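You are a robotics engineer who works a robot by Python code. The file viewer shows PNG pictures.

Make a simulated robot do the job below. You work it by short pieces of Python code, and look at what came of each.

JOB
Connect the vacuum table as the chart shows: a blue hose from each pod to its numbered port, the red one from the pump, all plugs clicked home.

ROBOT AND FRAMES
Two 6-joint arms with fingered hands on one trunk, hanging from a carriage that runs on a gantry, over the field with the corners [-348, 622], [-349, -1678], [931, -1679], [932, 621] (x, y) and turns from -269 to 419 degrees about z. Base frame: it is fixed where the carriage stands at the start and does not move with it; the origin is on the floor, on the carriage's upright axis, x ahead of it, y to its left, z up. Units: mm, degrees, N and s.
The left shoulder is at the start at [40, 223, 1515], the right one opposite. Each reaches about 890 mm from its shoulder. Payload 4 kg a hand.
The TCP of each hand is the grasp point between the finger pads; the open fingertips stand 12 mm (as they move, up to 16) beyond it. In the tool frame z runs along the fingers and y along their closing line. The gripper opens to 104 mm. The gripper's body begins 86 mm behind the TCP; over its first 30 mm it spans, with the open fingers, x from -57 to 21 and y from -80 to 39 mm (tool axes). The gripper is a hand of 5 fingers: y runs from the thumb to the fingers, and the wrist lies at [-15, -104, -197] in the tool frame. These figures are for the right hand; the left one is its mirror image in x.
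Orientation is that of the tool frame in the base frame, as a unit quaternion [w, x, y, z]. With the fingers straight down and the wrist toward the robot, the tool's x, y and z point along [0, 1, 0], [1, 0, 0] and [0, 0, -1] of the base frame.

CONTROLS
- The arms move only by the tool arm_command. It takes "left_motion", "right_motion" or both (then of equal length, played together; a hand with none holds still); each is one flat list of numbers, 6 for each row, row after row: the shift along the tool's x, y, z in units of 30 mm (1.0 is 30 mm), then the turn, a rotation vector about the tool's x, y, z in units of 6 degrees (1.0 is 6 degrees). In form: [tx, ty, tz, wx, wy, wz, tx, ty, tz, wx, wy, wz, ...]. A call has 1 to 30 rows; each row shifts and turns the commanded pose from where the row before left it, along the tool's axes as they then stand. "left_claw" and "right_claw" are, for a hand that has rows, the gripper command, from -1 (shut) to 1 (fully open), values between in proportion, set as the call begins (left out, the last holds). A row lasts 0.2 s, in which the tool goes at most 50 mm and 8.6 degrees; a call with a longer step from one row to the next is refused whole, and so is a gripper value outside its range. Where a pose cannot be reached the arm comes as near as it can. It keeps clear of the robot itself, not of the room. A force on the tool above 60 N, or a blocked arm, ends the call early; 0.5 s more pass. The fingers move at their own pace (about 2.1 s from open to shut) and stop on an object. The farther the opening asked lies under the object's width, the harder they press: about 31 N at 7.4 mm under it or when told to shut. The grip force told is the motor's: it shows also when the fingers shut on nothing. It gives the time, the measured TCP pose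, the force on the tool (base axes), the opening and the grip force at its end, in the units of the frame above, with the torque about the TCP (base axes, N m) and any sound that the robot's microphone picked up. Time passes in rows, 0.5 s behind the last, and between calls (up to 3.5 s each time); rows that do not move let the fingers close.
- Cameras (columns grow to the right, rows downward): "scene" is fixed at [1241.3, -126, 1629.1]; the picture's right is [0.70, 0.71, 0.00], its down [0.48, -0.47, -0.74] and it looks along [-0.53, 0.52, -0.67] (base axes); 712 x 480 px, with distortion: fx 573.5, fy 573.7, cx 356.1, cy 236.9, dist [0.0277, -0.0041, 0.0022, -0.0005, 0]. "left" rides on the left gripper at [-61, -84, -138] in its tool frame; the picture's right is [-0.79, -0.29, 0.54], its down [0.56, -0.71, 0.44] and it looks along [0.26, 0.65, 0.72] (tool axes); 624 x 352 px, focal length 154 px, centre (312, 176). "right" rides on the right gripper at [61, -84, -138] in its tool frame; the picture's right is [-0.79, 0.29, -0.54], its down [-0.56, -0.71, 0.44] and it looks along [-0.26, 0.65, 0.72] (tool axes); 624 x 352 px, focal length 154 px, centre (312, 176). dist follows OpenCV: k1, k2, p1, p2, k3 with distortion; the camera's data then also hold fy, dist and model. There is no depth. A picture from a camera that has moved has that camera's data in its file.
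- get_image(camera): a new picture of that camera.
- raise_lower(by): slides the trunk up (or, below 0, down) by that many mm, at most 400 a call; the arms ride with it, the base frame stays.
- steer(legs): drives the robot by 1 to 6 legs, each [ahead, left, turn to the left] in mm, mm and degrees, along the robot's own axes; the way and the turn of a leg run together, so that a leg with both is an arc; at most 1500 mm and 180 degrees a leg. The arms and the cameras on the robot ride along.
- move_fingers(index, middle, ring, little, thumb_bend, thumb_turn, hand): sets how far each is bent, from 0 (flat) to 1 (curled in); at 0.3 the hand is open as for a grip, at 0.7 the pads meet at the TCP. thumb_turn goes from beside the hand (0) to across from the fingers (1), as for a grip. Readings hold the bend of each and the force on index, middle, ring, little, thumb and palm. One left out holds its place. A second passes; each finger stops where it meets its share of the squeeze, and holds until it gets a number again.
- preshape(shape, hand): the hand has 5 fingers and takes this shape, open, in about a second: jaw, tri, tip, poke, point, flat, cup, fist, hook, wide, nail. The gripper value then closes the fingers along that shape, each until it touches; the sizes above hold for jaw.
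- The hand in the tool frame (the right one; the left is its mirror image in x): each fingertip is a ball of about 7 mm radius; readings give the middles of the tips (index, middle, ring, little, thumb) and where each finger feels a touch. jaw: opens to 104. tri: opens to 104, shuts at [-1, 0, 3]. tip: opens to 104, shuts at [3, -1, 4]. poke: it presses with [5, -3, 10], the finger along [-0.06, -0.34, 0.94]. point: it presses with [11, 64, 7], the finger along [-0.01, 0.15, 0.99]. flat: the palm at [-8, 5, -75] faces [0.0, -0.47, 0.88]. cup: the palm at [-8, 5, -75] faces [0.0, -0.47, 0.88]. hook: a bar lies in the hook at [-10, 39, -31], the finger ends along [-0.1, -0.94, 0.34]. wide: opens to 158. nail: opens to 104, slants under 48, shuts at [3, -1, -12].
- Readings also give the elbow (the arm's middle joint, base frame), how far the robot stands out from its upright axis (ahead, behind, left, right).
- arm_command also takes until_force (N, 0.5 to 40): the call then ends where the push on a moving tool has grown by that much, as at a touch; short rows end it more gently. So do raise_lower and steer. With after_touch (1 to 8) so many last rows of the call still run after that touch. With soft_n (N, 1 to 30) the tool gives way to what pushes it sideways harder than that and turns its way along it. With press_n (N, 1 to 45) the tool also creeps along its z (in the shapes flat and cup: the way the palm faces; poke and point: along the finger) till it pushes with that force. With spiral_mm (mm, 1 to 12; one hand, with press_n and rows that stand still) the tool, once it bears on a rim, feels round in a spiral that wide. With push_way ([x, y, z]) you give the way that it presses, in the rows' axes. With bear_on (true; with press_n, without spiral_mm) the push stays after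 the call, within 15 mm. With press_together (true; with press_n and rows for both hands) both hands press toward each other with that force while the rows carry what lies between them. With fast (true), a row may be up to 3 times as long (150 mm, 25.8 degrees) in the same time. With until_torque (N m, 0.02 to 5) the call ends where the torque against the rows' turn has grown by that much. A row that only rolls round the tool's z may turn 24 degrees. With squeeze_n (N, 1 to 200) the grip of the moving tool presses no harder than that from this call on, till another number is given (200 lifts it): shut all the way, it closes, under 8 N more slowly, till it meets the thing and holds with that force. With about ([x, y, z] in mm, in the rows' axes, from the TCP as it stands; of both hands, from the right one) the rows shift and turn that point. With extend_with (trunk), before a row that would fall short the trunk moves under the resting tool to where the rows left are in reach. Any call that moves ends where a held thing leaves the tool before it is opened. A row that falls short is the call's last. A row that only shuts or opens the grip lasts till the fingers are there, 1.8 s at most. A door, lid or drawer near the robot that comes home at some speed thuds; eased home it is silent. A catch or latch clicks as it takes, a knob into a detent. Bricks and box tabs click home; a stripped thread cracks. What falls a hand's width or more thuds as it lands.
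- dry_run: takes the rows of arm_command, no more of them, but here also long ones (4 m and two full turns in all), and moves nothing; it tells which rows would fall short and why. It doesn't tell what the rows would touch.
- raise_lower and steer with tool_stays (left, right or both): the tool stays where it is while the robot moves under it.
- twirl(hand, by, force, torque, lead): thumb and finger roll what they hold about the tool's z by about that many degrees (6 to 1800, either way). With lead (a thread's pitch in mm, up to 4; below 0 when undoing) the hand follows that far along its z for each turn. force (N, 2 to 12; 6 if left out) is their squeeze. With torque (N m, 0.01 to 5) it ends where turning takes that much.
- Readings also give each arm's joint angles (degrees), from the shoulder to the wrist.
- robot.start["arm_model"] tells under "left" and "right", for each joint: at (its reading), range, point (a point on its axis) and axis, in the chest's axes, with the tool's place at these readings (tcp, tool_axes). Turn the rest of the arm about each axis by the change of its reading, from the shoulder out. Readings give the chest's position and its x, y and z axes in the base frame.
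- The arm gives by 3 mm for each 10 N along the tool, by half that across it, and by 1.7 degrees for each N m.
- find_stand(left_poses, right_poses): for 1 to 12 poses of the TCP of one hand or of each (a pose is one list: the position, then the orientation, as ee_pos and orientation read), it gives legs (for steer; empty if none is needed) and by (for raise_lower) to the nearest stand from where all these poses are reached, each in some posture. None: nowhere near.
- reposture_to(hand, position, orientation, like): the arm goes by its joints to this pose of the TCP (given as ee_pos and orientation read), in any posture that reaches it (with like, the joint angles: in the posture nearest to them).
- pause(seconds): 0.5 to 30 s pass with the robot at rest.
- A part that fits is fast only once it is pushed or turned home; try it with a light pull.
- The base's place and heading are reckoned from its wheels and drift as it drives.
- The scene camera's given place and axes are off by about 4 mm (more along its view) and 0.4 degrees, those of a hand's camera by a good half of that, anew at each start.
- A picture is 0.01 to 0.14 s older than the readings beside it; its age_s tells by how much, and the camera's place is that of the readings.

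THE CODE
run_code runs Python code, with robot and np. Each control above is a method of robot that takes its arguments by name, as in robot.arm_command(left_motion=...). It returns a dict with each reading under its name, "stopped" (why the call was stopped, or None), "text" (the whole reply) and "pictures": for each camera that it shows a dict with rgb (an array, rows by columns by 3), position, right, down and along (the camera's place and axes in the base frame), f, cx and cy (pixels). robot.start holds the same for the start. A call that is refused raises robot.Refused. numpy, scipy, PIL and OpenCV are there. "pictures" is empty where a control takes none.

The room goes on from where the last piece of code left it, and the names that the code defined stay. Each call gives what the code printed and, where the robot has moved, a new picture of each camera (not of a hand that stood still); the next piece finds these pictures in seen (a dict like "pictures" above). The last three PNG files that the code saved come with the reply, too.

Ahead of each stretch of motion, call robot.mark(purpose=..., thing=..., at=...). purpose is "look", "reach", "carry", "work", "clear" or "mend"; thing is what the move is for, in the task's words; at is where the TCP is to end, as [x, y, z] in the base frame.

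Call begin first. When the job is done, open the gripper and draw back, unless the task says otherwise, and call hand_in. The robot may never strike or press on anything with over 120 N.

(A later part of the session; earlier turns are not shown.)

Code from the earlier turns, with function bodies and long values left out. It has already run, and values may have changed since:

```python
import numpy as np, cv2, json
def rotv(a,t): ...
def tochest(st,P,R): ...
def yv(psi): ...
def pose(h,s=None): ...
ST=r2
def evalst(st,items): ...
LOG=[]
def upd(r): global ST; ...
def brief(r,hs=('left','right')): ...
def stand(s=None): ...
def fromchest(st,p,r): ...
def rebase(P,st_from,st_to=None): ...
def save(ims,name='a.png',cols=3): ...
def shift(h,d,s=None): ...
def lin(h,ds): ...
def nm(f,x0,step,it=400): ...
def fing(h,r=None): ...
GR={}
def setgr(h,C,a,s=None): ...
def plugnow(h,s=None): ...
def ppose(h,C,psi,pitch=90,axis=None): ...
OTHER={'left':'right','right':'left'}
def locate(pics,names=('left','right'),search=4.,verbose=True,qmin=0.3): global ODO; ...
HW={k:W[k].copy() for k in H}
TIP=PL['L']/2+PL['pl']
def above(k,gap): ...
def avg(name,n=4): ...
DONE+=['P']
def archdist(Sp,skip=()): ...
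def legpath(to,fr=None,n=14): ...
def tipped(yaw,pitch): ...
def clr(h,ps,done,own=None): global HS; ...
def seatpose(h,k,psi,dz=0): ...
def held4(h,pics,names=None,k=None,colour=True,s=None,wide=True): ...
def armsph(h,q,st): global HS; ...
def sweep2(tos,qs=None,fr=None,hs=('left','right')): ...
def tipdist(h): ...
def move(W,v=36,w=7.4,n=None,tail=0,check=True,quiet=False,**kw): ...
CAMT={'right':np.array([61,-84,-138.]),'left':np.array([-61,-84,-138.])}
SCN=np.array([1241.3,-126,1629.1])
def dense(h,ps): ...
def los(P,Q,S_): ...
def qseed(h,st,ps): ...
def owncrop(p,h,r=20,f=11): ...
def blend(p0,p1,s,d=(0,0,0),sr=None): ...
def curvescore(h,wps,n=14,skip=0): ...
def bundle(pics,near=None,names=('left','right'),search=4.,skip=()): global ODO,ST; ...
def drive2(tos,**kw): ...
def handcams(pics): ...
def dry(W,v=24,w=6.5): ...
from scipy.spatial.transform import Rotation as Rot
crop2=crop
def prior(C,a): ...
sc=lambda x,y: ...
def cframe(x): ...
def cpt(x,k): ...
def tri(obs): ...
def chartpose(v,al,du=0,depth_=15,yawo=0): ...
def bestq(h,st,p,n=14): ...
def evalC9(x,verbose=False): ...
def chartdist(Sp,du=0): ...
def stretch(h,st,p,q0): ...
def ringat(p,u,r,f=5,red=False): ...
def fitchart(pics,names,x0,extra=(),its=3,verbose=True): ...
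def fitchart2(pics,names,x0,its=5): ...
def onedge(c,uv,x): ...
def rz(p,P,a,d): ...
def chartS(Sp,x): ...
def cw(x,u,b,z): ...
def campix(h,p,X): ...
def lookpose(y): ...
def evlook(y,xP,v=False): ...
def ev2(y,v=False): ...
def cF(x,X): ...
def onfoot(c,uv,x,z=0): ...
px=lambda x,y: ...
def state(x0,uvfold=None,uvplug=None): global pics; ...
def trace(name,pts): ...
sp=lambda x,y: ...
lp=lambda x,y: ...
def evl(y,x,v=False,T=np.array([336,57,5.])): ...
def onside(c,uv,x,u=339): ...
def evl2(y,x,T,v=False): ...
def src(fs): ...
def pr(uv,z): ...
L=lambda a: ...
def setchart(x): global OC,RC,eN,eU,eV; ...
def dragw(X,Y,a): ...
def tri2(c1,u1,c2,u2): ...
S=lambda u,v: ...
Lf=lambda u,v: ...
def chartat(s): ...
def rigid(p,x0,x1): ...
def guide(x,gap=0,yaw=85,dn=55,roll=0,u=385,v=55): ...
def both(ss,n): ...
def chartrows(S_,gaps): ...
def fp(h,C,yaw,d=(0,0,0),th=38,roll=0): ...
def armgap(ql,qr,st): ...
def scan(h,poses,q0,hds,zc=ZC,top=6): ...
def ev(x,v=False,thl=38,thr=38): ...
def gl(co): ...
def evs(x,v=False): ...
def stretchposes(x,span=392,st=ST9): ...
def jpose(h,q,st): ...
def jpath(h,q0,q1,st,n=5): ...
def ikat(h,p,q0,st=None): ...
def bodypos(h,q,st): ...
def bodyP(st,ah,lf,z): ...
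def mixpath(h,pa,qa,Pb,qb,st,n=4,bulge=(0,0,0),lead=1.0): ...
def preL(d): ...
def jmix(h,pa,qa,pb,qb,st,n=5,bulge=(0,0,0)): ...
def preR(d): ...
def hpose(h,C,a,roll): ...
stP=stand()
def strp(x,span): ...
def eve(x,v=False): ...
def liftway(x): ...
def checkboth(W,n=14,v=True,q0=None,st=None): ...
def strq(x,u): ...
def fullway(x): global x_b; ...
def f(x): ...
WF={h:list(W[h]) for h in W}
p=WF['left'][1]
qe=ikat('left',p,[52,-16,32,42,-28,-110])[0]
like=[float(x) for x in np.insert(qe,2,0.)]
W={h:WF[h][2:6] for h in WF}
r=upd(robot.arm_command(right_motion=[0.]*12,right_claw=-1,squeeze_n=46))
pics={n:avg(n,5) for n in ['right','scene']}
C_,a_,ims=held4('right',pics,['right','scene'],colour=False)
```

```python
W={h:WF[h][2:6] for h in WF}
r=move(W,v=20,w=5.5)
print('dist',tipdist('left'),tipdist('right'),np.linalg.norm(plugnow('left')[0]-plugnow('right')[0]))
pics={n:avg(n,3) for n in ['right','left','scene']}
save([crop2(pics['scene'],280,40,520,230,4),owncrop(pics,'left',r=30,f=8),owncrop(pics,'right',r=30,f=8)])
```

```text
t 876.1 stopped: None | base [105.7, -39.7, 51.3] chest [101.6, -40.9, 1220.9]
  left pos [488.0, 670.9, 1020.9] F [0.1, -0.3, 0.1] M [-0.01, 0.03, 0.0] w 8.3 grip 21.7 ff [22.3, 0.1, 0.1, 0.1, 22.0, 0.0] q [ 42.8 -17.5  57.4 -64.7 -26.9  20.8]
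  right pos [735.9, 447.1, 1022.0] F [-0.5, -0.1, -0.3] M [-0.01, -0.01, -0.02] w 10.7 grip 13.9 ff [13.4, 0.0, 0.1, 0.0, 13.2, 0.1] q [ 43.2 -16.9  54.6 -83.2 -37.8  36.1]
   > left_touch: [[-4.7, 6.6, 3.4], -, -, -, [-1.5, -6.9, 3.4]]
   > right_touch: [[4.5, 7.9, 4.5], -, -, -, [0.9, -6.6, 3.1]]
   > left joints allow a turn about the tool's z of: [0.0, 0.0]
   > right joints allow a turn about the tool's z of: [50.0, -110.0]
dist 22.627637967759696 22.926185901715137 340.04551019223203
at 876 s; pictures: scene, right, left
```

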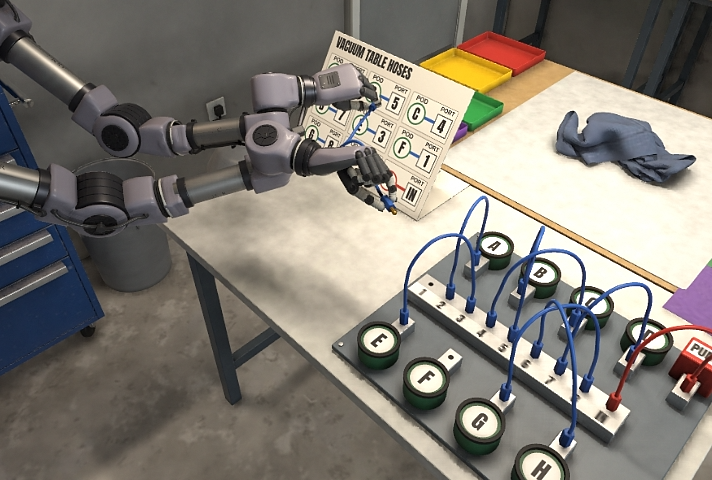

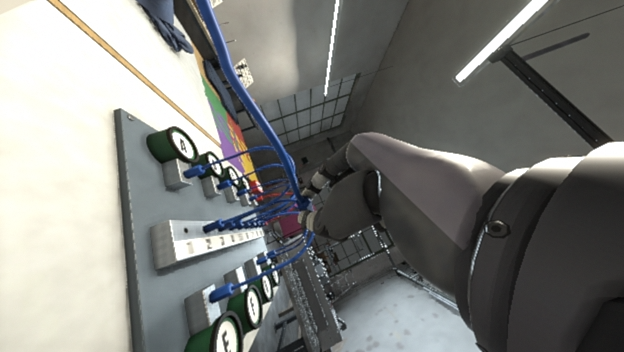

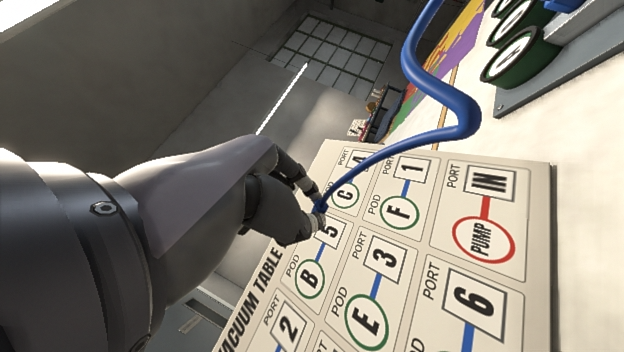

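```python
W={h:WF[h][6:8] for h in WF};checkboth(W,6)
robot.mark(purpose='work',thing='last blue hose: pull the kink straight',at=[float(x) for x in W['left'][-1][0]])
r=move(W,v=5,w=3,until_force=5)
print('dist',tipdist('left'),tipdist('right'),np.linalg.norm(plugnow('left')[0]-plugnow('right')[0]))
pics={n:avg(n,3) for n in ['right','left','scene']}
save([crop2(pics['scene'],280,40,520,230,4),owncrop(pics,'left',r=30,f=8),owncrop(pics,'right',r=30,f=8)],'b.png')
```

```text
mL    [4.7, 5.2, 5.2, 5.2, 5.3, 5.4]
mR    [5.4, 6.0, 6.3, 6.6, 6.8, 7.1]
gap   [39.0, 36.0, 32.0, 29.0, 25.0, 23.0]
span  [350.0, 360.0, 371.0, 381.0, 392.0, 402.0]
chart [72.0, 68.0, 64.0, 60.0, 56.0, 52.0]
arch  [106.0, 101.0, 96.0, 90.0, 85.0, 79.0]
fix   [130.0, 133.0, 134.0, 137.0, 139.0, 142.0]
t 878.9 stopped: None | base [105.7, -39.7, 51.3] chest [101.7, -40.9, 1220.9]
  left pos [466.2, 693.1, 1019.3] F [1.8, -2.2, -0.2] M [-0.02, 0.0, 0.01] w 8.3 grip 22.1 ff [22.2, 0.0, 0.1, 0.0, 22.1, 0.0] q [ 55.9 -17.   30.5 -93.6 -51.6  59. ]
  right pos [758.0, 428.9, 1021.1] F [-2.3, 1.9, 0.8] M [-0.02, 0.04, 0.0] w 10.4 grip 30.5 ff [22.4, 0.0, 0.0, 0.1, 21.9, 0.0] q [ 48.7 -15.6  43.8 -91.8 -49.6  48.6]
   > left_touch: [[-4.9, 7.2, 3.6], -, -, -, [-1.0, -6.7, 2.7]]
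   > right_touch: [[5.1, 8.2, 2.6], -, -, -, [0.2, -6.7, 2.2]]
   > left joints allow a turn about the tool's z of: [90.0, -10.0]
   > right joints allow a turn about the tool's z of: [30.0, -100.0]
dist 22.176789668480026 23.267574003320583 403.0275941175471
at 880 s; pictures: scene, right, left
```

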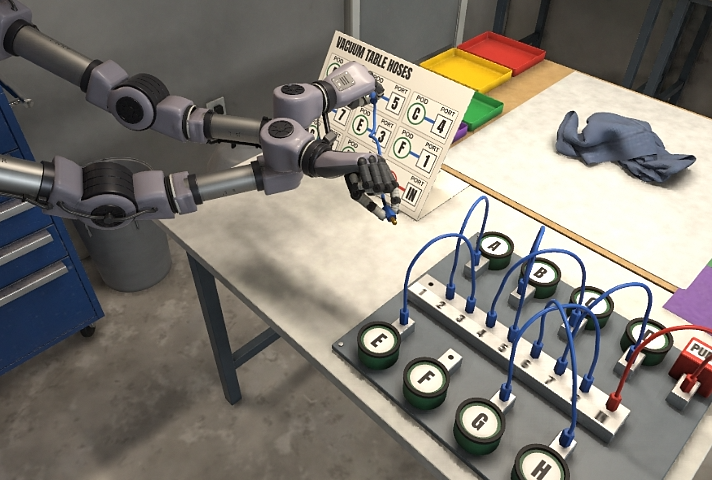

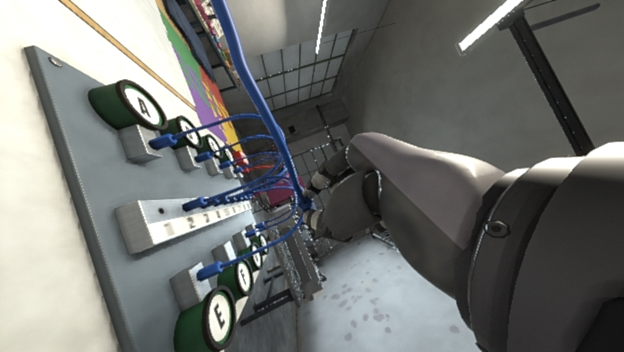

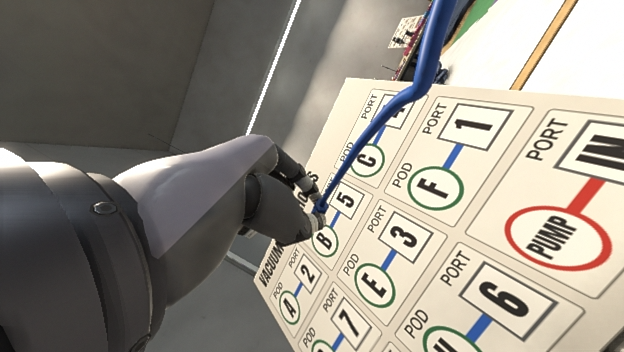

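```python
save([crop2(pics['scene'],340,70,430,230,6),owncrop(pics,'left',r=30,f=8),owncrop(pics,'right',r=30,f=8)],'b.png')
for h in('left','right'): fing(h)
```

```text
left tips [-5.6  9.7  4.4] [ -0.3 -11.7   2. ] bend [0.67, 1.0, 1.0, 1.0, 0.66, 1.0] ff [22.2, 0.0, 0.1, 0.0, 22.1, 0.0] w 8.3 grip 22.1 ['left_touch: [[-4.9, 7.2, 3.6], -, -, -, [-1.0, -6.7, 2.7]]']
right tips [ 7.  10.7  4.1] [ -1.8 -10.8   2.8] bend [0.68, 1.0, 1.0, 1.0, 0.67, 1.0] ff [22.4, 0.0, 0.0, 0.1, 21.9, 0.0] w 10.4 grip 30.5 ['right_touch: [[5.1, 8.2, 2.6], -, -, -, [0.2, -6.7, 2.2]]']
at 880 s; pictures: b.png
```

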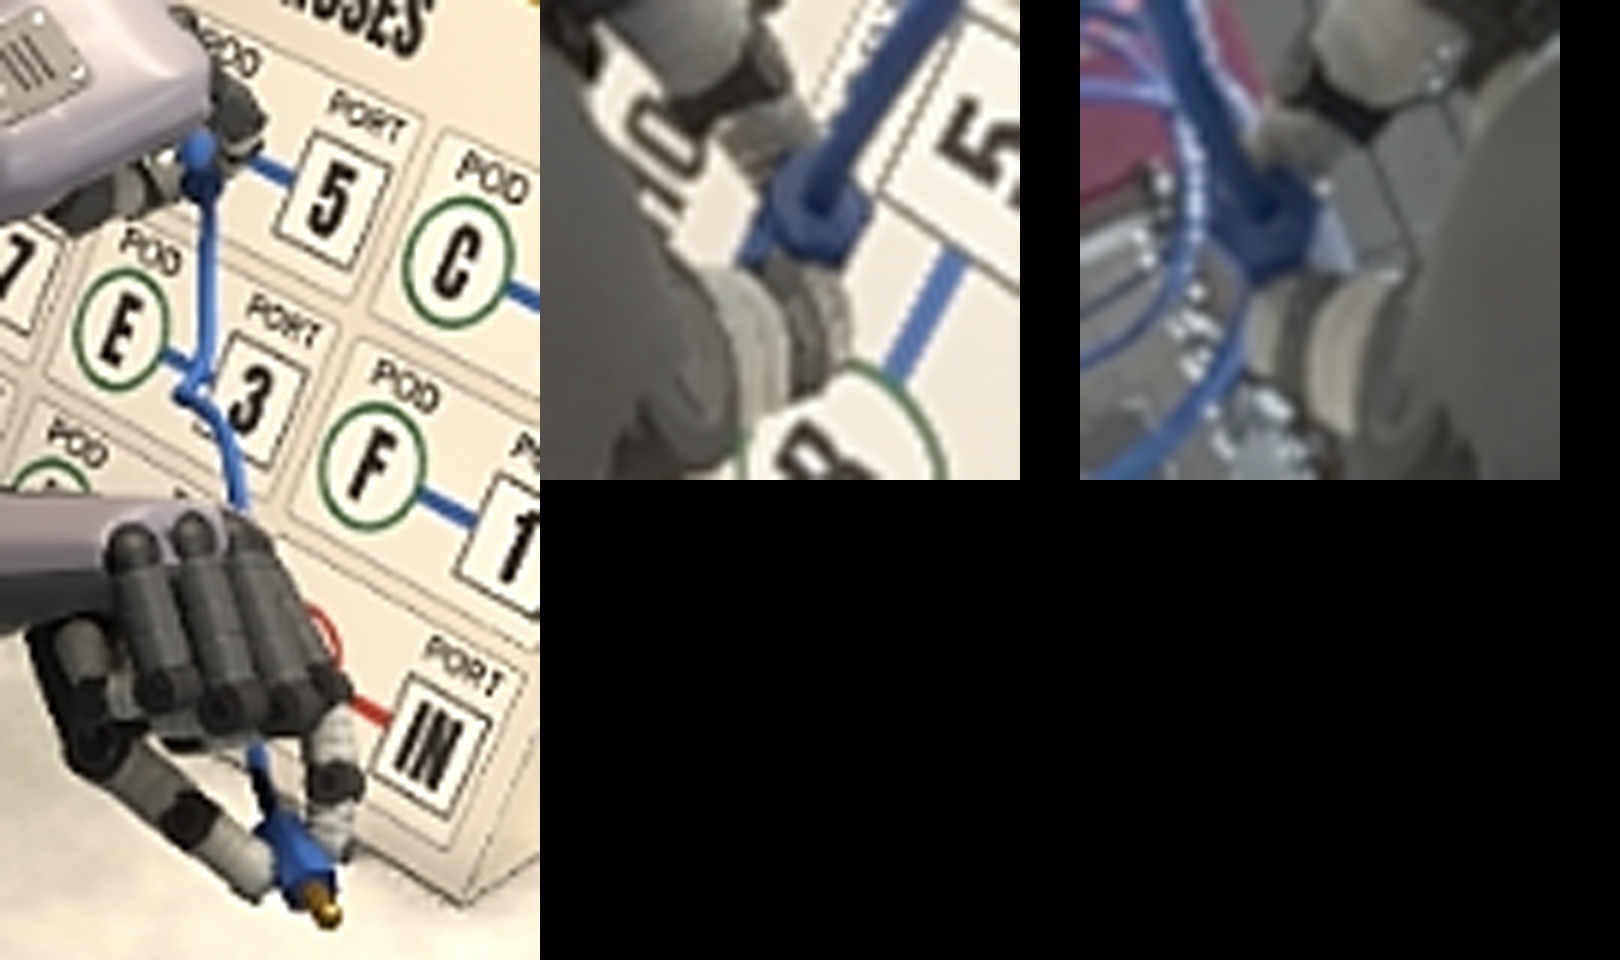

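```python
c_=plugnow('right')[0]-plugnow('left')[0];c_/=np.linalg.norm(c_)
print(curvescore('right',[shift('right',c_*16)],4)[:3])
r=upd(robot.arm_command(right_motion=lin('right',[c_*2.0]*8),until_force=6,right_claw=-1,squeeze_n=25));brief(r)
print('dist',tipdist('left'),tipdist('right'),np.linalg.norm(plugnow('left')[0]-plugnow('right')[0]))
pics={n:avg(n,3) for n in ['right','left','scene']}
save([crop2(pics['scene'],340,70,430,230,6),owncrop(pics,'left',r=30,f=8),owncrop(pics,'right',r=30,f=8)],'b.png')
```

```text
(np.float64(7.40287689839389), np.float64(65.09460416626251), np.float64(139.3092989310606))
t 881.7 stopped: None | base [105.7, -39.7, 51.3] chest [101.6, -41.0, 1220.9]
  left pos [467.9, 690.3, 1020.2] F [6.4, -5.0, -0.8] M [-0.04, -0.03, -0.02] w 8.2 grip 22.2 ff [22.0, 0.1, 0.0, 0.0, 22.0, 0.1] q [ 55.9 -17.2  30.6 -93.6 -51.6  59. ]
  right pos [768.6, 419.2, 1021.8] F [-5.9, 4.8, -0.3] M [0.02, -0.02, 0.01] w 8.4 grip 24.9 ff [26.3, 0.0, 0.1, 0.0, 25.8, 0.0] q [ 47.9 -14.4  45.7 -90.  -48.4  47.1]
   > left_touch: [[-5.1, 7.4, 4.3], -, -, -, [-0.8, -6.2, 2.3]]
   > right_touch: [[5.5, 7.8, 3.6], -, -, -, [2.4, -7.2, 2.5]]
   > right joints allow a turn about the tool's z of: [30.0, -110.0]
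dist 22.71761431136643 22.541960873003028 414.18853249549744
at 884 s; pictures: scene, right, b.png
```

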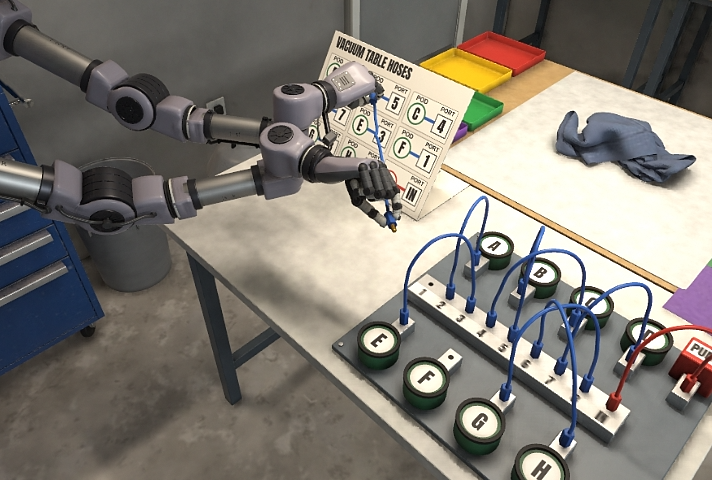

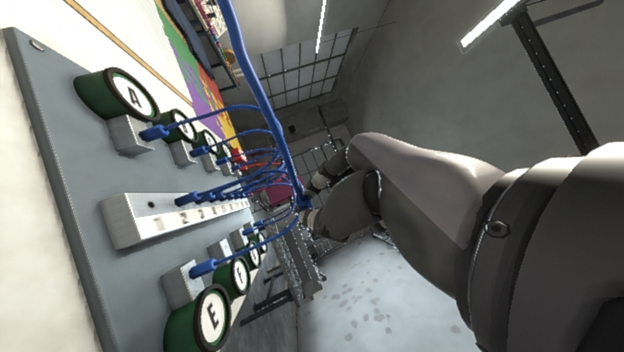

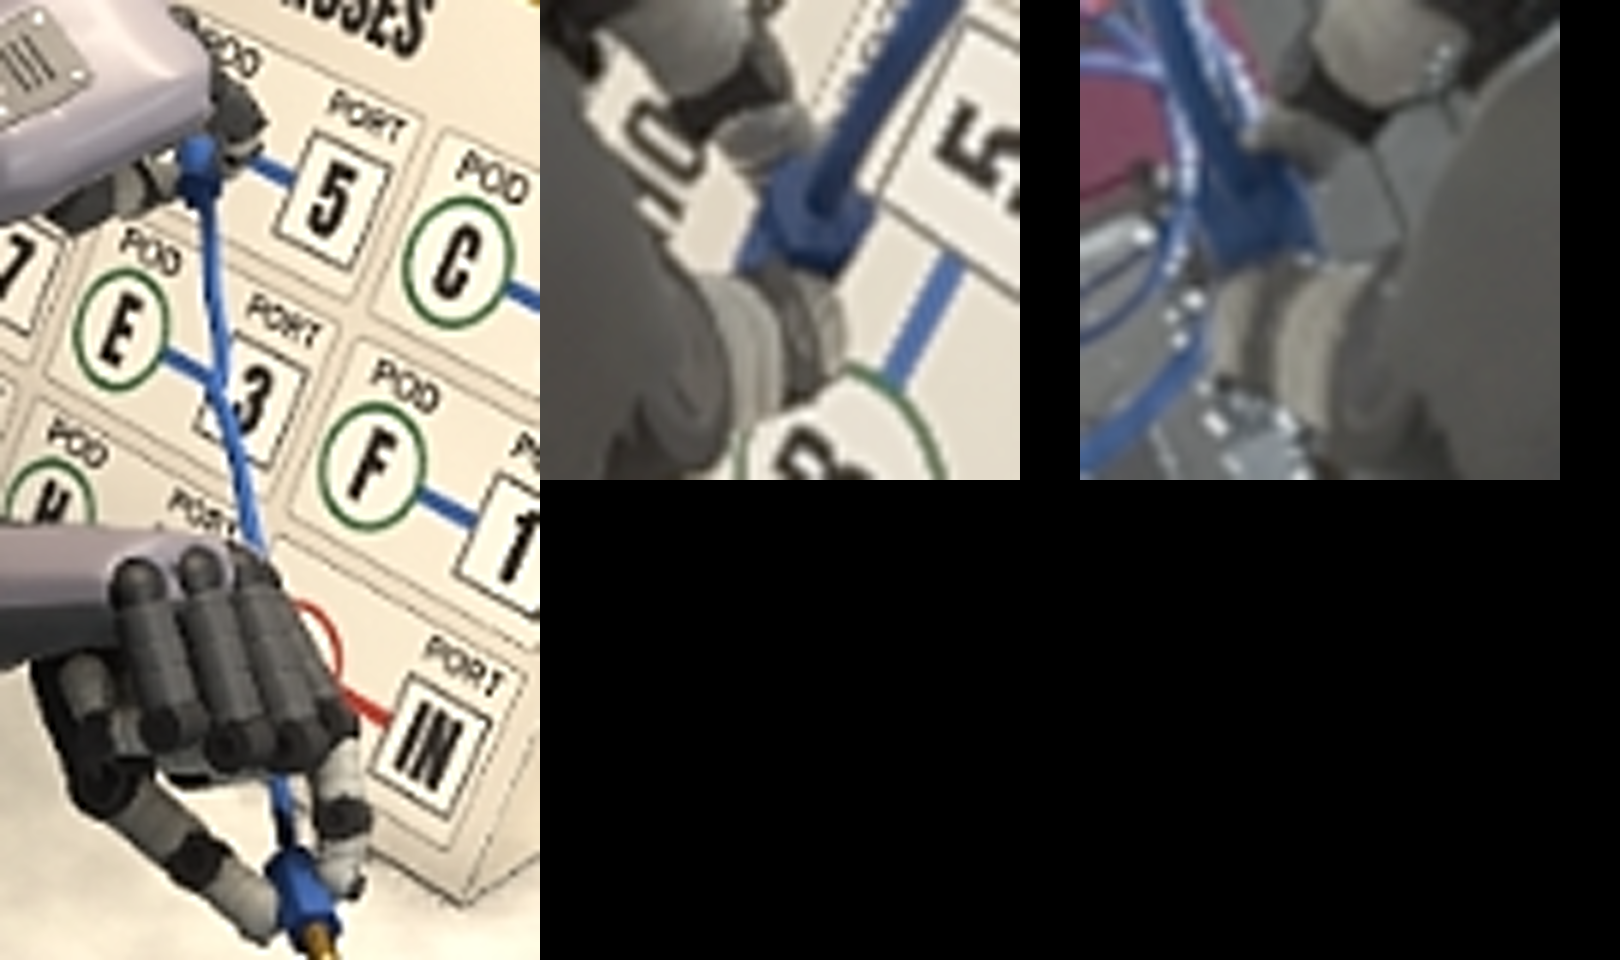

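```python
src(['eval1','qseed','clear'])
def ev9(x,zc,v=False,hi=215):
    st=(x[0],x[1],x[2],zc);out={};A={}
    for h,k,ps in(('left','1',x[3]),('right','F',x[4])):
        P_=[seatpose(h,k,ps,d) for d in(0,70,140,hi)];m,q=evalst(st,[(h,P_,Q9[h])]);A[h]=[armsph(h,q_,st) for q_ in q]
        out[h]=(m,min(map(archdist,A[h])),clr(h,P_[0],DONE,k),min(map(chartdist,A[h])),q)
    gap=min((np.linalg.norm(a[:,None,:3]-b[None,:,:3],axis=2)-a[:,3:]-b[None,:,3]).min() for a,b in zip(A['left'],A['right']))
    vs=[]
    for h,k,ps,o,ko,po in(('left','1',x[3],'right','F',x[4]),('right','F',x[4],'left','1',x[3])):
        ph=seatpose(h,k,ps,21);pw=seatpose(o,ko,po,40);T=HW[k]+[0,0,9];cp=pw[0]+pw[1]@CAMT[o]
        vs+=[los(T,cp,np.vstack([dense(h,ph),dense(o,pw)[:-8]])),los(T,SCN,np.vstack([dense(h,ph),A[h][0][:9],A[o][0]]))]
    L_,R_=out['left'],out['right']
    if v: print(np.round(x),zc,'m %.1f %.1f arch %.0f %.0f clear %.0f %.0f chart %.0f gap %.0f'%(L_[0],R_[0],L_[1],R_[1],L_[2],R_[2],L_[3],gap),'views(1:cam,scene;F:cam,scene)',np.round(vs),np.round(L_[4][0]),np.round(R_[4][0]))
    return -min(L_[0],R_[0],6)+0.3*max(0,15-min(L_[1],R_[1]))+0.7*max(0,6-min(L_[2],R_[2]))+0.2*max(0,50-L_[3])+0.2*max(0,35-gap)+0.15*max(0,6-vs[0])+0.15*max(0,6-vs[2])+0.03*max(0,6-vs[1])+0.03*max(0,6-vs[3])+0.01*abs(x[3]+x[4]-103)+0.2*max(0,x[1]-60)
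for zc in(1221,1330):
  for x0 in[(470,-70,52,70,25),(420,-20,45,55,35)]:
    st=(x0[0],x0[1],x0[2],zc);Q9={'left':qseed('left',st,seatpose('left','1',x0[3])),'right':qseed('right',st,seatpose('right','F',x0[4]))}
    o=nm(lambda x:ev9(x,zc),x0,[30,30,6,10,10],170);print('cost %.1f'%o.fun,end=' ');ev9(o.x,zc,True)
```

```text
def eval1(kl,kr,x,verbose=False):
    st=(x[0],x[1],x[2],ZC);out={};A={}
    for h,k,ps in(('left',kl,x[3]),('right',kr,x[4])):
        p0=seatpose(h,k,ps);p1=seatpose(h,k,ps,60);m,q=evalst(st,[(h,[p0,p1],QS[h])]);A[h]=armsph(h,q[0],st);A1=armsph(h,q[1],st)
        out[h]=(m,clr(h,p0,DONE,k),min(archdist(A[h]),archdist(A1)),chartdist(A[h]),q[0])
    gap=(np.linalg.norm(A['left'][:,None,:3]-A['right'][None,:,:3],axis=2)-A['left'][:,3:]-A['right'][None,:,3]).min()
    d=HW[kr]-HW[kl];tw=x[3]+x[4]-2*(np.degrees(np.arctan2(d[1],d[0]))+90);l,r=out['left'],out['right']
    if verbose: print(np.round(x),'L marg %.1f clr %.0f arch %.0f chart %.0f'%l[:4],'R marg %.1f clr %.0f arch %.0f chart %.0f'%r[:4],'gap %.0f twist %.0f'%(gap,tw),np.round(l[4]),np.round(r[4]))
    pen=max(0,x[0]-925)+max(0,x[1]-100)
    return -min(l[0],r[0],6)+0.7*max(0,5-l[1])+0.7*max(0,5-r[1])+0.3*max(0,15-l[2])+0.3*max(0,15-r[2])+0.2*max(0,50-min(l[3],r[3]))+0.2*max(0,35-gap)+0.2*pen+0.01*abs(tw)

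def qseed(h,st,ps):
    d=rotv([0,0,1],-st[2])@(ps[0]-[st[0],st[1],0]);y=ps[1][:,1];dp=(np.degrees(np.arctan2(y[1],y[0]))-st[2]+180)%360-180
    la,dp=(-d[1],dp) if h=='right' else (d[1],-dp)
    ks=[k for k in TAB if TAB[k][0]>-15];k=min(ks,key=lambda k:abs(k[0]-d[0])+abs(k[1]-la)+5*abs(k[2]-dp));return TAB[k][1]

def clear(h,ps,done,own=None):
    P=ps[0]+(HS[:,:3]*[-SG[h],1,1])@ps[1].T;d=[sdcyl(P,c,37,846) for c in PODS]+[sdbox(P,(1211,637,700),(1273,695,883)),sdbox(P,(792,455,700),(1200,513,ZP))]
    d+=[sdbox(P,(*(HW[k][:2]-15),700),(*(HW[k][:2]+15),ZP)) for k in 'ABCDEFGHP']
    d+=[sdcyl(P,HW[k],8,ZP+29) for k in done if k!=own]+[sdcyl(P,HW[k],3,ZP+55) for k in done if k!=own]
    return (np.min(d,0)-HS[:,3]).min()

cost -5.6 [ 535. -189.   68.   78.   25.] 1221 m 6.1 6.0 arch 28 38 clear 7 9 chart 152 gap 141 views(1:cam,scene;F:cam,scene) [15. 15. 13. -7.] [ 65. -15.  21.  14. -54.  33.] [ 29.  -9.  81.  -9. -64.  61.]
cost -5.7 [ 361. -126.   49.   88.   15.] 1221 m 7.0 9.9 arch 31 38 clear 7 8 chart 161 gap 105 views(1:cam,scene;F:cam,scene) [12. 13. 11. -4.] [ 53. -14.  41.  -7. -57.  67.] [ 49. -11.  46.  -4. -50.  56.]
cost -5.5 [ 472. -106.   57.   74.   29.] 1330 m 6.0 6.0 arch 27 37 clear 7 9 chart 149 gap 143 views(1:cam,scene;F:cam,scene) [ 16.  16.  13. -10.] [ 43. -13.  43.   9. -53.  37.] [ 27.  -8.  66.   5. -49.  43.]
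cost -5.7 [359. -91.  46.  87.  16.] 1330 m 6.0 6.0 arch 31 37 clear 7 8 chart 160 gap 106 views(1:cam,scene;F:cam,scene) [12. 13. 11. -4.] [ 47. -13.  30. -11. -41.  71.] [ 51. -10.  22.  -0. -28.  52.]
at 884 s; pictures: none, as the robot has not moved
```

```python
ZC=1221;STF=(365.,-124.,49.,1221.);PSL,PSR=86,16
Q9={'left':[53,-14,41,-7,-57,67],'right':[49,-11,46,-4,-50,56]};ev9([*STF[:3],PSL,PSR],1221,True)
out=[]
for h in('left','right'):
    C_,a_,ims=held4(h,pics,[h,'scene'],colour=False);out+=ims;print(h,GR[h])
save(out,cols=2)
carry={'left':rebase(seatpose('left','1',PSL,212),STF),'right':rebase(seatpose('right','F',PSR,212),STF)}
def cen(h,p): return p[0]+p[1]@GR[h][0]
def archway(x):
    C0={h:plugnow(h)[0] for h in carry};C1={h:cen(h,carry[h]) for h in carry};W={h:[] for h in carry}
    for j,(s,sp,pt) in enumerate([(0.2,388,24),(0.52,318,56),(0.85,222,82)]):
        M=(C0['left']+C0['right'])/2*(1-s)+(C1['left']+C1['right'])/2*s+yv(stP[2])*x[0]*np.sin(np.pi*s)+yv(stP[2]-90)*x[1]*np.sin(np.pi*s)
        d0=C0['right']-C0['left'];d1=C1['right']-C1['left'];g=np.degrees(np.arctan2(d0[1],d0[0]))*(1-s)+np.degrees(np.arctan2(d1[1],d1[0]))*s
        for h,sg in(('left',-1),('right',1)):
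            Rb=blend(pose(h),carry[h],s)[1];ab=Rb@GR[h][1];fw=(13*(1-s)+x[2]*np.sin(np.pi*s))
            a=tipped(g+(0 if sg>0 else 180)+sg*fw,pt);v_=np.cross(ab,a);Rn=rotv(v_/np.linalg.norm(v_),np.degrees(np.arcsin(np.linalg.norm(v_))))@Rb
            Rn=rotv(a,sg*x[3]*np.sin(np.pi*s))@Rn;W[h].append((M+sg*yv(g)*sp/2-Rn@GR[h][0],Rn))
    for h in W: W[h].append(carry[h])
    return W
W=archway([0,0,0,0]);checkboth(W,14);print(dry(W),[np.round(carry[h][0]) for h in carry])
```

```text
[ 365. -124.   49.   86.   16.] 1221 m 7.1 10.0 arch 31 37 clear 7 8 chart 160 gap 110 views(1:cam,scene;F:cam,scene) [12. 13. 11. -4.] [ 52. -14.  42.  -6. -58.  64.] [ 47. -11.  49.  -3. -51.  55.]
fit C [ 465.5  695.8 1014.6] axis [-60.  80.  -1.] roll 70 offs [ 0.1  0.1 -0.4  0.3] score 202 | alts [(181, [0.7, 0.8, 0.2]), (169, [2.7, 1.1, -0.1]), (205, [1.6, 1.8, -0.2]), (159, [-0.0, 0.1, -0.5])]
  tool C [-0.1 -0.9  8.1] axis [58. 27. 77.] back 5.4 off [0.3 0.3 1.2] tilt 89.3 
left (array([-1.4,  1.7,  8.2]), array([0.6, 0.3, 0.8]))
fit C [ 771.9  419.6 1016.4] axis [ 83. -56.   1.] roll 5 offs [-0.1  0.  -0.3 -0.2] score 314 | alts [(261, [0.1, -0.4, 0.2]), (286, [-0.1, -0.2, -0.1]), (286, [0.5, 0.2, -0.3]), (265, [-0.0, 0.7, 1.6])]
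  tool C [ 2.6 -1.4  5.7] axis [-64.  13.  75.] back 2.7 off [0.5 0.8 1.4] tilt 90.6 
right (array([ 1. , -1.4,  7.2]), array([-0.6,  0.1,  0.8]))
mL    [4.5, 3.9, 3.6, 3.5, 3.6, 3.9, 4.3, 4.9, 5.6, 6.3, 6.9, 7.5, 7.7, 7.1]
mR    [7.6, 7.1, 6.9, 6.9, 7.0, 7.3, 7.8, 8.3, 8.9, 9.6, 10.2, 10.6, 10.8, 10.0]
gap   [24.0, 18.0, 16.0, 19.0, 25.0, 33.0, 43.0, 55.0, 70.0, 86.0, 100.0, 112.0, 119.0, 110.0]
span  [409.0, 402.0, 394.0, 385.0, 375.0, 362.0, 347.0, 330.0, 313.0, 293.0, 271.0, 245.0, 213.0, 167.0]
chart [57.0, 60.0, 64.0, 69.0, 73.0, 79.0, 85.0, 90.0, 96.0, 101.0, 107.0, 114.0, 122.0, 135.0]
arch  [69.0, 72.0, 75.0, 79.0, 84.0, 90.0, 96.0, 100.0, 103.0, 108.0, 114.0, 121.0, 133.0, 145.0]
fix   [149.0, 158.0, 163.0, 169.0, 176.0, 183.0, 192.0, 199.0, 205.0, 211.0, 218.0, 224.0, 228.0, 231.0]
every row is in reach [array([ 524.,  594., 1072.]), array([ 668.,  489., 1071.])]
at 884 s; pictures: scene, a.png
```

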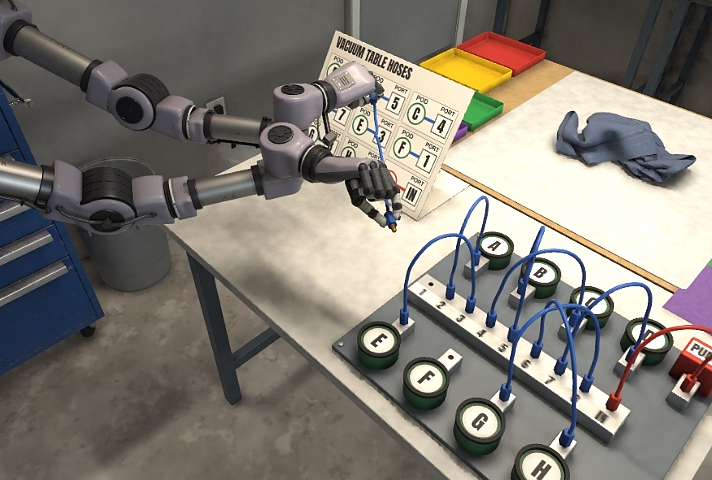

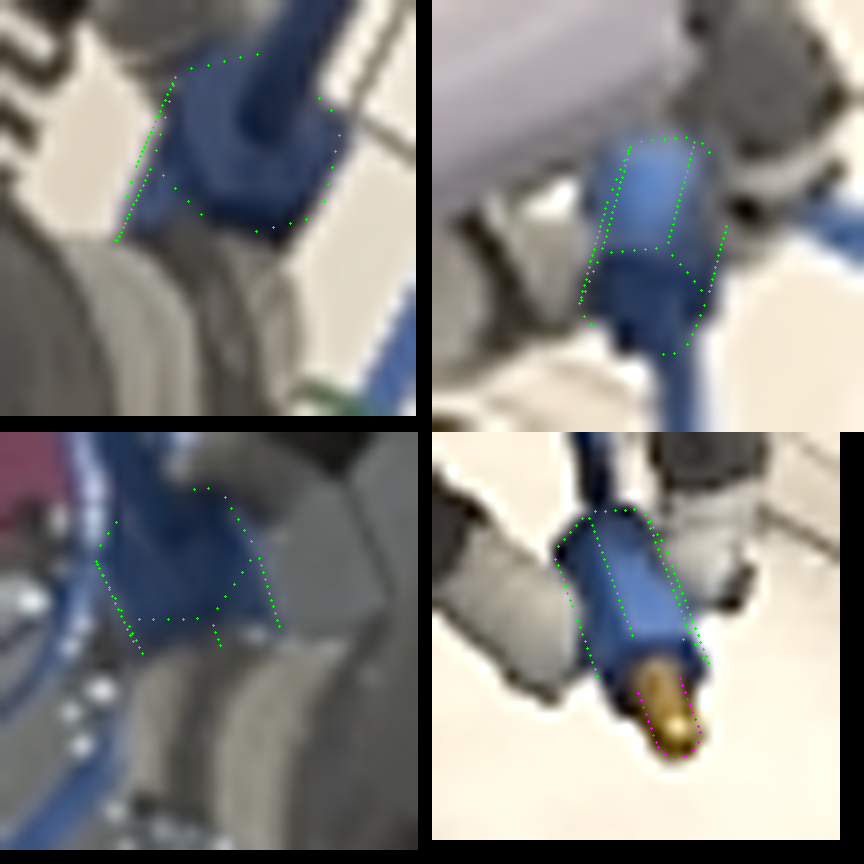

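```python
W=archway([0,0,8,0]);R_=checkboth(W,14,False);print(R_.min(0))
robot.mark(purpose='carry',thing='blue hose for pod F and port 1',at=[float(x) for x in seatpose('right','F',PSR,20)[0]])
r=move(W,v=20,w=5.5)
print('dist',tipdist('left'),tipdist('right'))
pics={n:avg(n,3) for n in ['right','left','scene']}
save([crop2(pics['scene'],280,0,520,230,4),owncrop(pics,'left',r=30,f=8),owncrop(pics,'right',r=30,f=8)],'b.png')
```

```text
[  3.6   7.2  26.9 166.8  57.   69.1 146.6]
t 888.4 stopped: None | base [105.7, -39.7, 51.3] chest [101.6, -41.0, 1220.9]
  left pos [523.8, 595.3, 1070.8] F [-0.5, -0.3, 0.8] M [0.04, 0.0, 0.02] w 7.5 grip 21.6 ff [22.3, 0.0, 0.0, 0.0, 22.3, 0.1] q [ 65.4 -15.3  56.   -5.3 -85.   65.3]
  right pos [668.3, 487.1, 1068.7] F [0.5, 0.4, 1.2] M [0.01, 0.01, -0.02] w 11.2 grip 11.4 ff [10.7, 0.1, 0.0, 0.0, 10.6, 0.1] q [ 59.7 -12.5  64.9  -4.  -79.5  56.4]
   > left_touch: [[-5.5, 6.8, 4.1], -, -, -, [-0.8, -8.2, 2.7]]
   > right_touch: [[4.7, 6.1, 3.0], -, -, -, [0.2, -8.3, 2.4]]
   > left joints allow a turn about the tool's z of: [100.0, -30.0]
   > right joints allow a turn about the tool's z of: [50.0, -100.0]
dist 22.574764672084655 24.468959928856723
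at 889 s; pictures: scene, right, left
```

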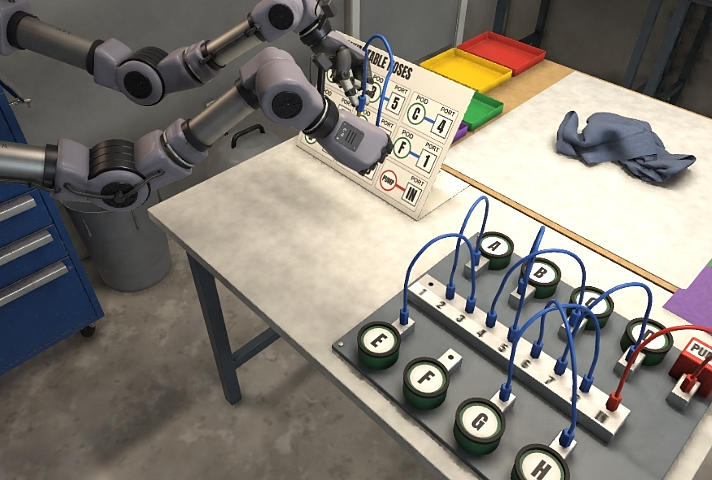

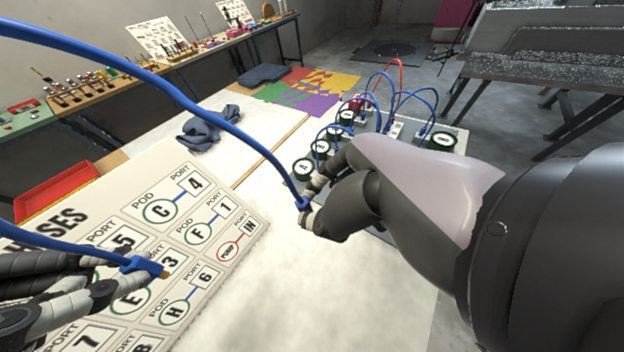

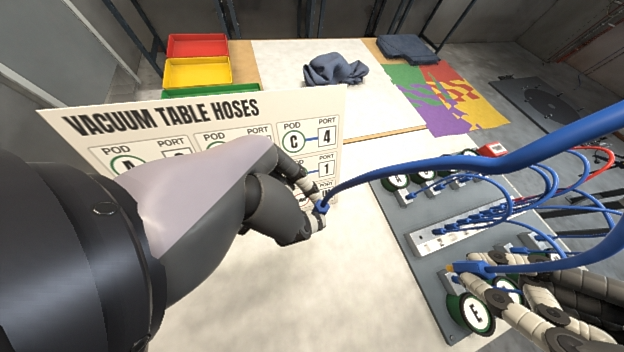

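```python
pics={n:avg(n,5) for n in ['right','left','scene']};handcams(pics)
out=[]
for h in('left','right'):
    C_,a_,ims=held4(h,pics,[h,OTHER[h]]);out+=ims;setgr(h,C_,a_)
save(out,cols=2)
sweep2(STF)
for h in('left','right'):
    T_=[]
    for s_ in legpath(STF):
        P,R=fromchest(s_,*tochest(stand(),*pose(h)));tp=P+R@(GR[h][0]+GR[h][1]*TIP);T_.append(int(archdist(np.r_[tp,3][None])))
    print(h,'pin to arches',T_)
```

```text
C [ 529.   592.3 1069.1] axis [-13. -12. -98.] roll 102 bend [1.3 1. ] offs [-0.   0.1  0.4 -0.1] score 818
fit C [ 529.1  591.9 1068.8] axis [-12. -16. -98.] roll 103 offs [ 0.4 -0.   0.1 -0. ] score 688 | alts [(678, [-0.0, -0.0, -0.1]), (656, [0.4, -0.6, 0.0]), (612, [0.1, 0.4, 0.0]), (644, [0.3, -0.4, -0.1])]
  tool C [-2.6 -2.5  5.5] axis [67. 15. 73.] back 0.7 off [-1.2  1.6 -0.1] tilt 11.3 
C [ 663.7  490.6 1071.7] axis [   1.   -5. -100.] roll 3 bend [-2.2  4.9] offs [-0.1  0.1 -0.8  0.3] score 773
fit C [ 663.2  491.  1071.1] axis [   1.   -7. -100.] roll -1 offs [-0.1 -0.  -0.2  0.5] score 596 | alts [(620, [-0.0, -0.0, 0.0]), (593, [-0.2, -0.4, -0.5]), (508, [0.3, -0.2, -0.1]), (601, [-0.2, -0.1, -0.5])]
  tool C [ 5.2 -3.9  1.8] axis [-68.  13.  72.] back -2.6 off [ 2.3  1.  -0.1] tilt 4.3 
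 sweep left chart 133 arches [307, 285, 263, 241, 219, 197, 176, 154, 133, 112] min 42 fixed 192
 sweep right chart 252 arches [144, 129, 110, 90, 72, 57, 45, 39, 28, 28] min 28 fixed 193
left pin to arches [314, 292, 270, 248, 227, 206, 185, 165, 144, 124, 104, 85, 67, 51]
right pin to arches [189, 170, 151, 133, 110, 88, 66, 44, 24, 12, 23, 42, 63, 86]
at 889 s; pictures: a.png
```

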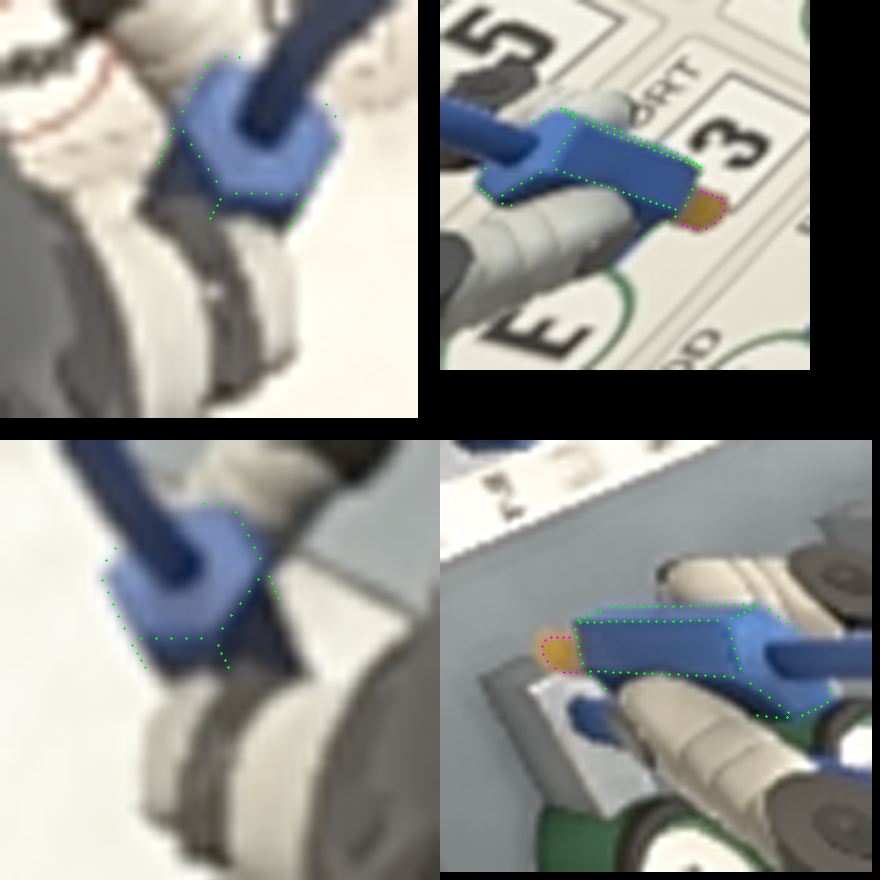

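```python
via=(235.,-118.,50.,1221.)
for h in('left','right'):
    T_=[]
    for s_ in legpath(via)+legpath(STF,via):
        P,R=fromchest(s_,*tochest(stand(),*pose(h)));tp=P+R@(GR[h][0]+GR[h][1]*TIP);T_.append(int(archdist(np.r_[tp,3][None])))
    print(h,'pin to arches',min(T_))
sweep2([via,STF])
drive2([via,STF])
pics={n:avg(n,5) for n in ['right','left','scene']}
locate(pics,search=7);print('dist',tipdist('left'),tipdist('right'))
```

```text
left pin to arches 51
right pin to arches 25
 sweep left chart 133 arches [307, 296, 284, 273, 262, 251, 240, 229, 218, 207] min 42 fixed 192
 sweep right chart 252 arches [144, 137, 129, 118, 108, 98, 89, 80, 72, 64] min 34 fixed 191
t 891.3 stopped: None | base [367.7, -122.6, 49.1] chest [364.9, -122.7, 1219.6]
   > left_touch: [[-5.0, 5.4, 4.4], -, -, -, [-0.7, -7.5, 3.4]]
   > right_touch: [[5.5, 6.6, 2.8], -, -, -, [0.8, -7.8, 2.8]]
[ 364.9 -122.7   49.3 1219.6]
ODO [1.08, -0.03, -0.06] lF(0.2,-0.3) rF(-0.2,0.5)
dist 22.615039243830616 24.468959928856787
at 891 s; pictures: scene, right, left
```

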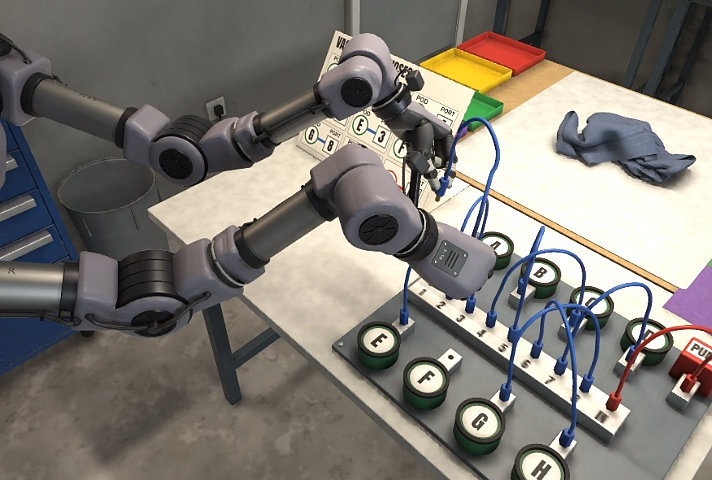

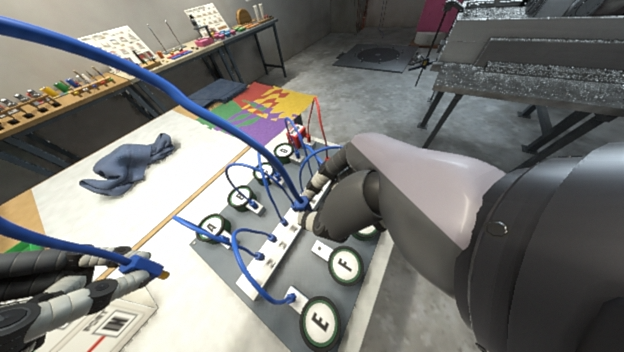

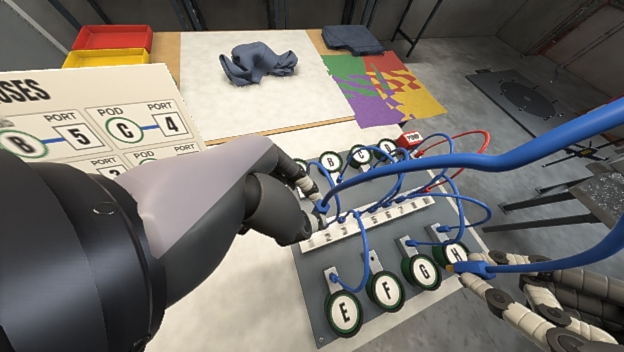

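```python
bundle(pics,'F')
out=[]
for h,k in(('left','1'),('right','F')):
    C_,a_,ims=held4(h,pics,[h,OTHER[h]],colour=False);out+=ims;setgr(h,C_,a_)
save(out,cols=2)
W={'left':[ppose('left',above('1',130),PSL),ppose('left',above('1',24),PSL)],'right':[ppose('right',above('F',120),PSR),ppose('right',above('F',10),PSR)]}
checkboth(W,10);print(dry(W),clr('left',seatpose('left','1',PSL),DONE,'1'),clr('right',seatpose('right','F',PSR),DONE,'F'))
```

```text
left tcp corr [-1.1  0.3 -0.4] rot [0.04, 0.05, 0.01]
right tcp corr [ 1.1 -0.9 -0.9] rot [-0.04, -0.04, -0.01]
ODO [1.14, -0.41, -0.08] lF(0.3,-0.1) rF(-0.2,0.2)
fit C [ 811.5  496.2 1068.3] axis [-13. -17. -98.] roll 103 offs [ 0.3 -0.3  0.2  0.4] score 704 | alts [(696, [-0.1, -0.1, -0.2]), (666, [0.2, -0.4, -0.2]), (624, [-0.2, 0.2, 0.6]), (664, [-0.1, 0.1, 0.0])]
  tool C [-2.8 -3.1  5.6] axis [67. 13. 73.] back 1.4 off [-1.4  2.2 -0.2] tilt 12.1 
fit C [ 943.   390.9 1069.6] axis [   0.   -8. -100.] roll -4 offs [ 0.1  0.1 -0.2  0.1] score 589 | alts [(565, [-0.1, 0.0, 0.0]), (496, [-0.9, 1.1, -0.3]), (474, [0.1, -0.1, 0.4]), (561, [-0.1, -0.1, -0.3])]
  tool C [ 5.1 -3.8  3.9] axis [-68.  12.  72.] back -1.0 off [ 2.8 -0.3  0. ] tilt 4.5 
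mL    [6.5, 5.8, 5.3, 4.8, 5.0, 5.2, 5.4, 5.6, 5.9, 5.9]
mR    [10.3, 10.4, 10.6, 10.8, 11.0, 11.1, 11.3, 11.5, 11.7, 11.7]
gap   [112.0, 111.0, 111.0, 112.0, 112.0, 112.0, 112.0, 112.0, 112.0, 112.0]
span  [168.0, 167.0, 167.0, 167.0, 167.0, 167.0, 167.0, 167.0, 167.0, 167.0]
chart [241.0, 234.0, 227.0, 220.0, 212.0, 203.0, 195.0, 188.0, 180.0, 172.0]
arch  [33.0, 28.0, 28.0, 32.0, 36.0, 39.0, 39.0, 38.0, 37.0, 36.0]
fix   [176.0, 160.0, 144.0, 128.0, 111.0, 95.0, 79.0, 61.0, 42.0, 23.0]
every row is in reach 7.6060212585367495 -1.8292141921688785
at 891 s; pictures: scene, a.png
```

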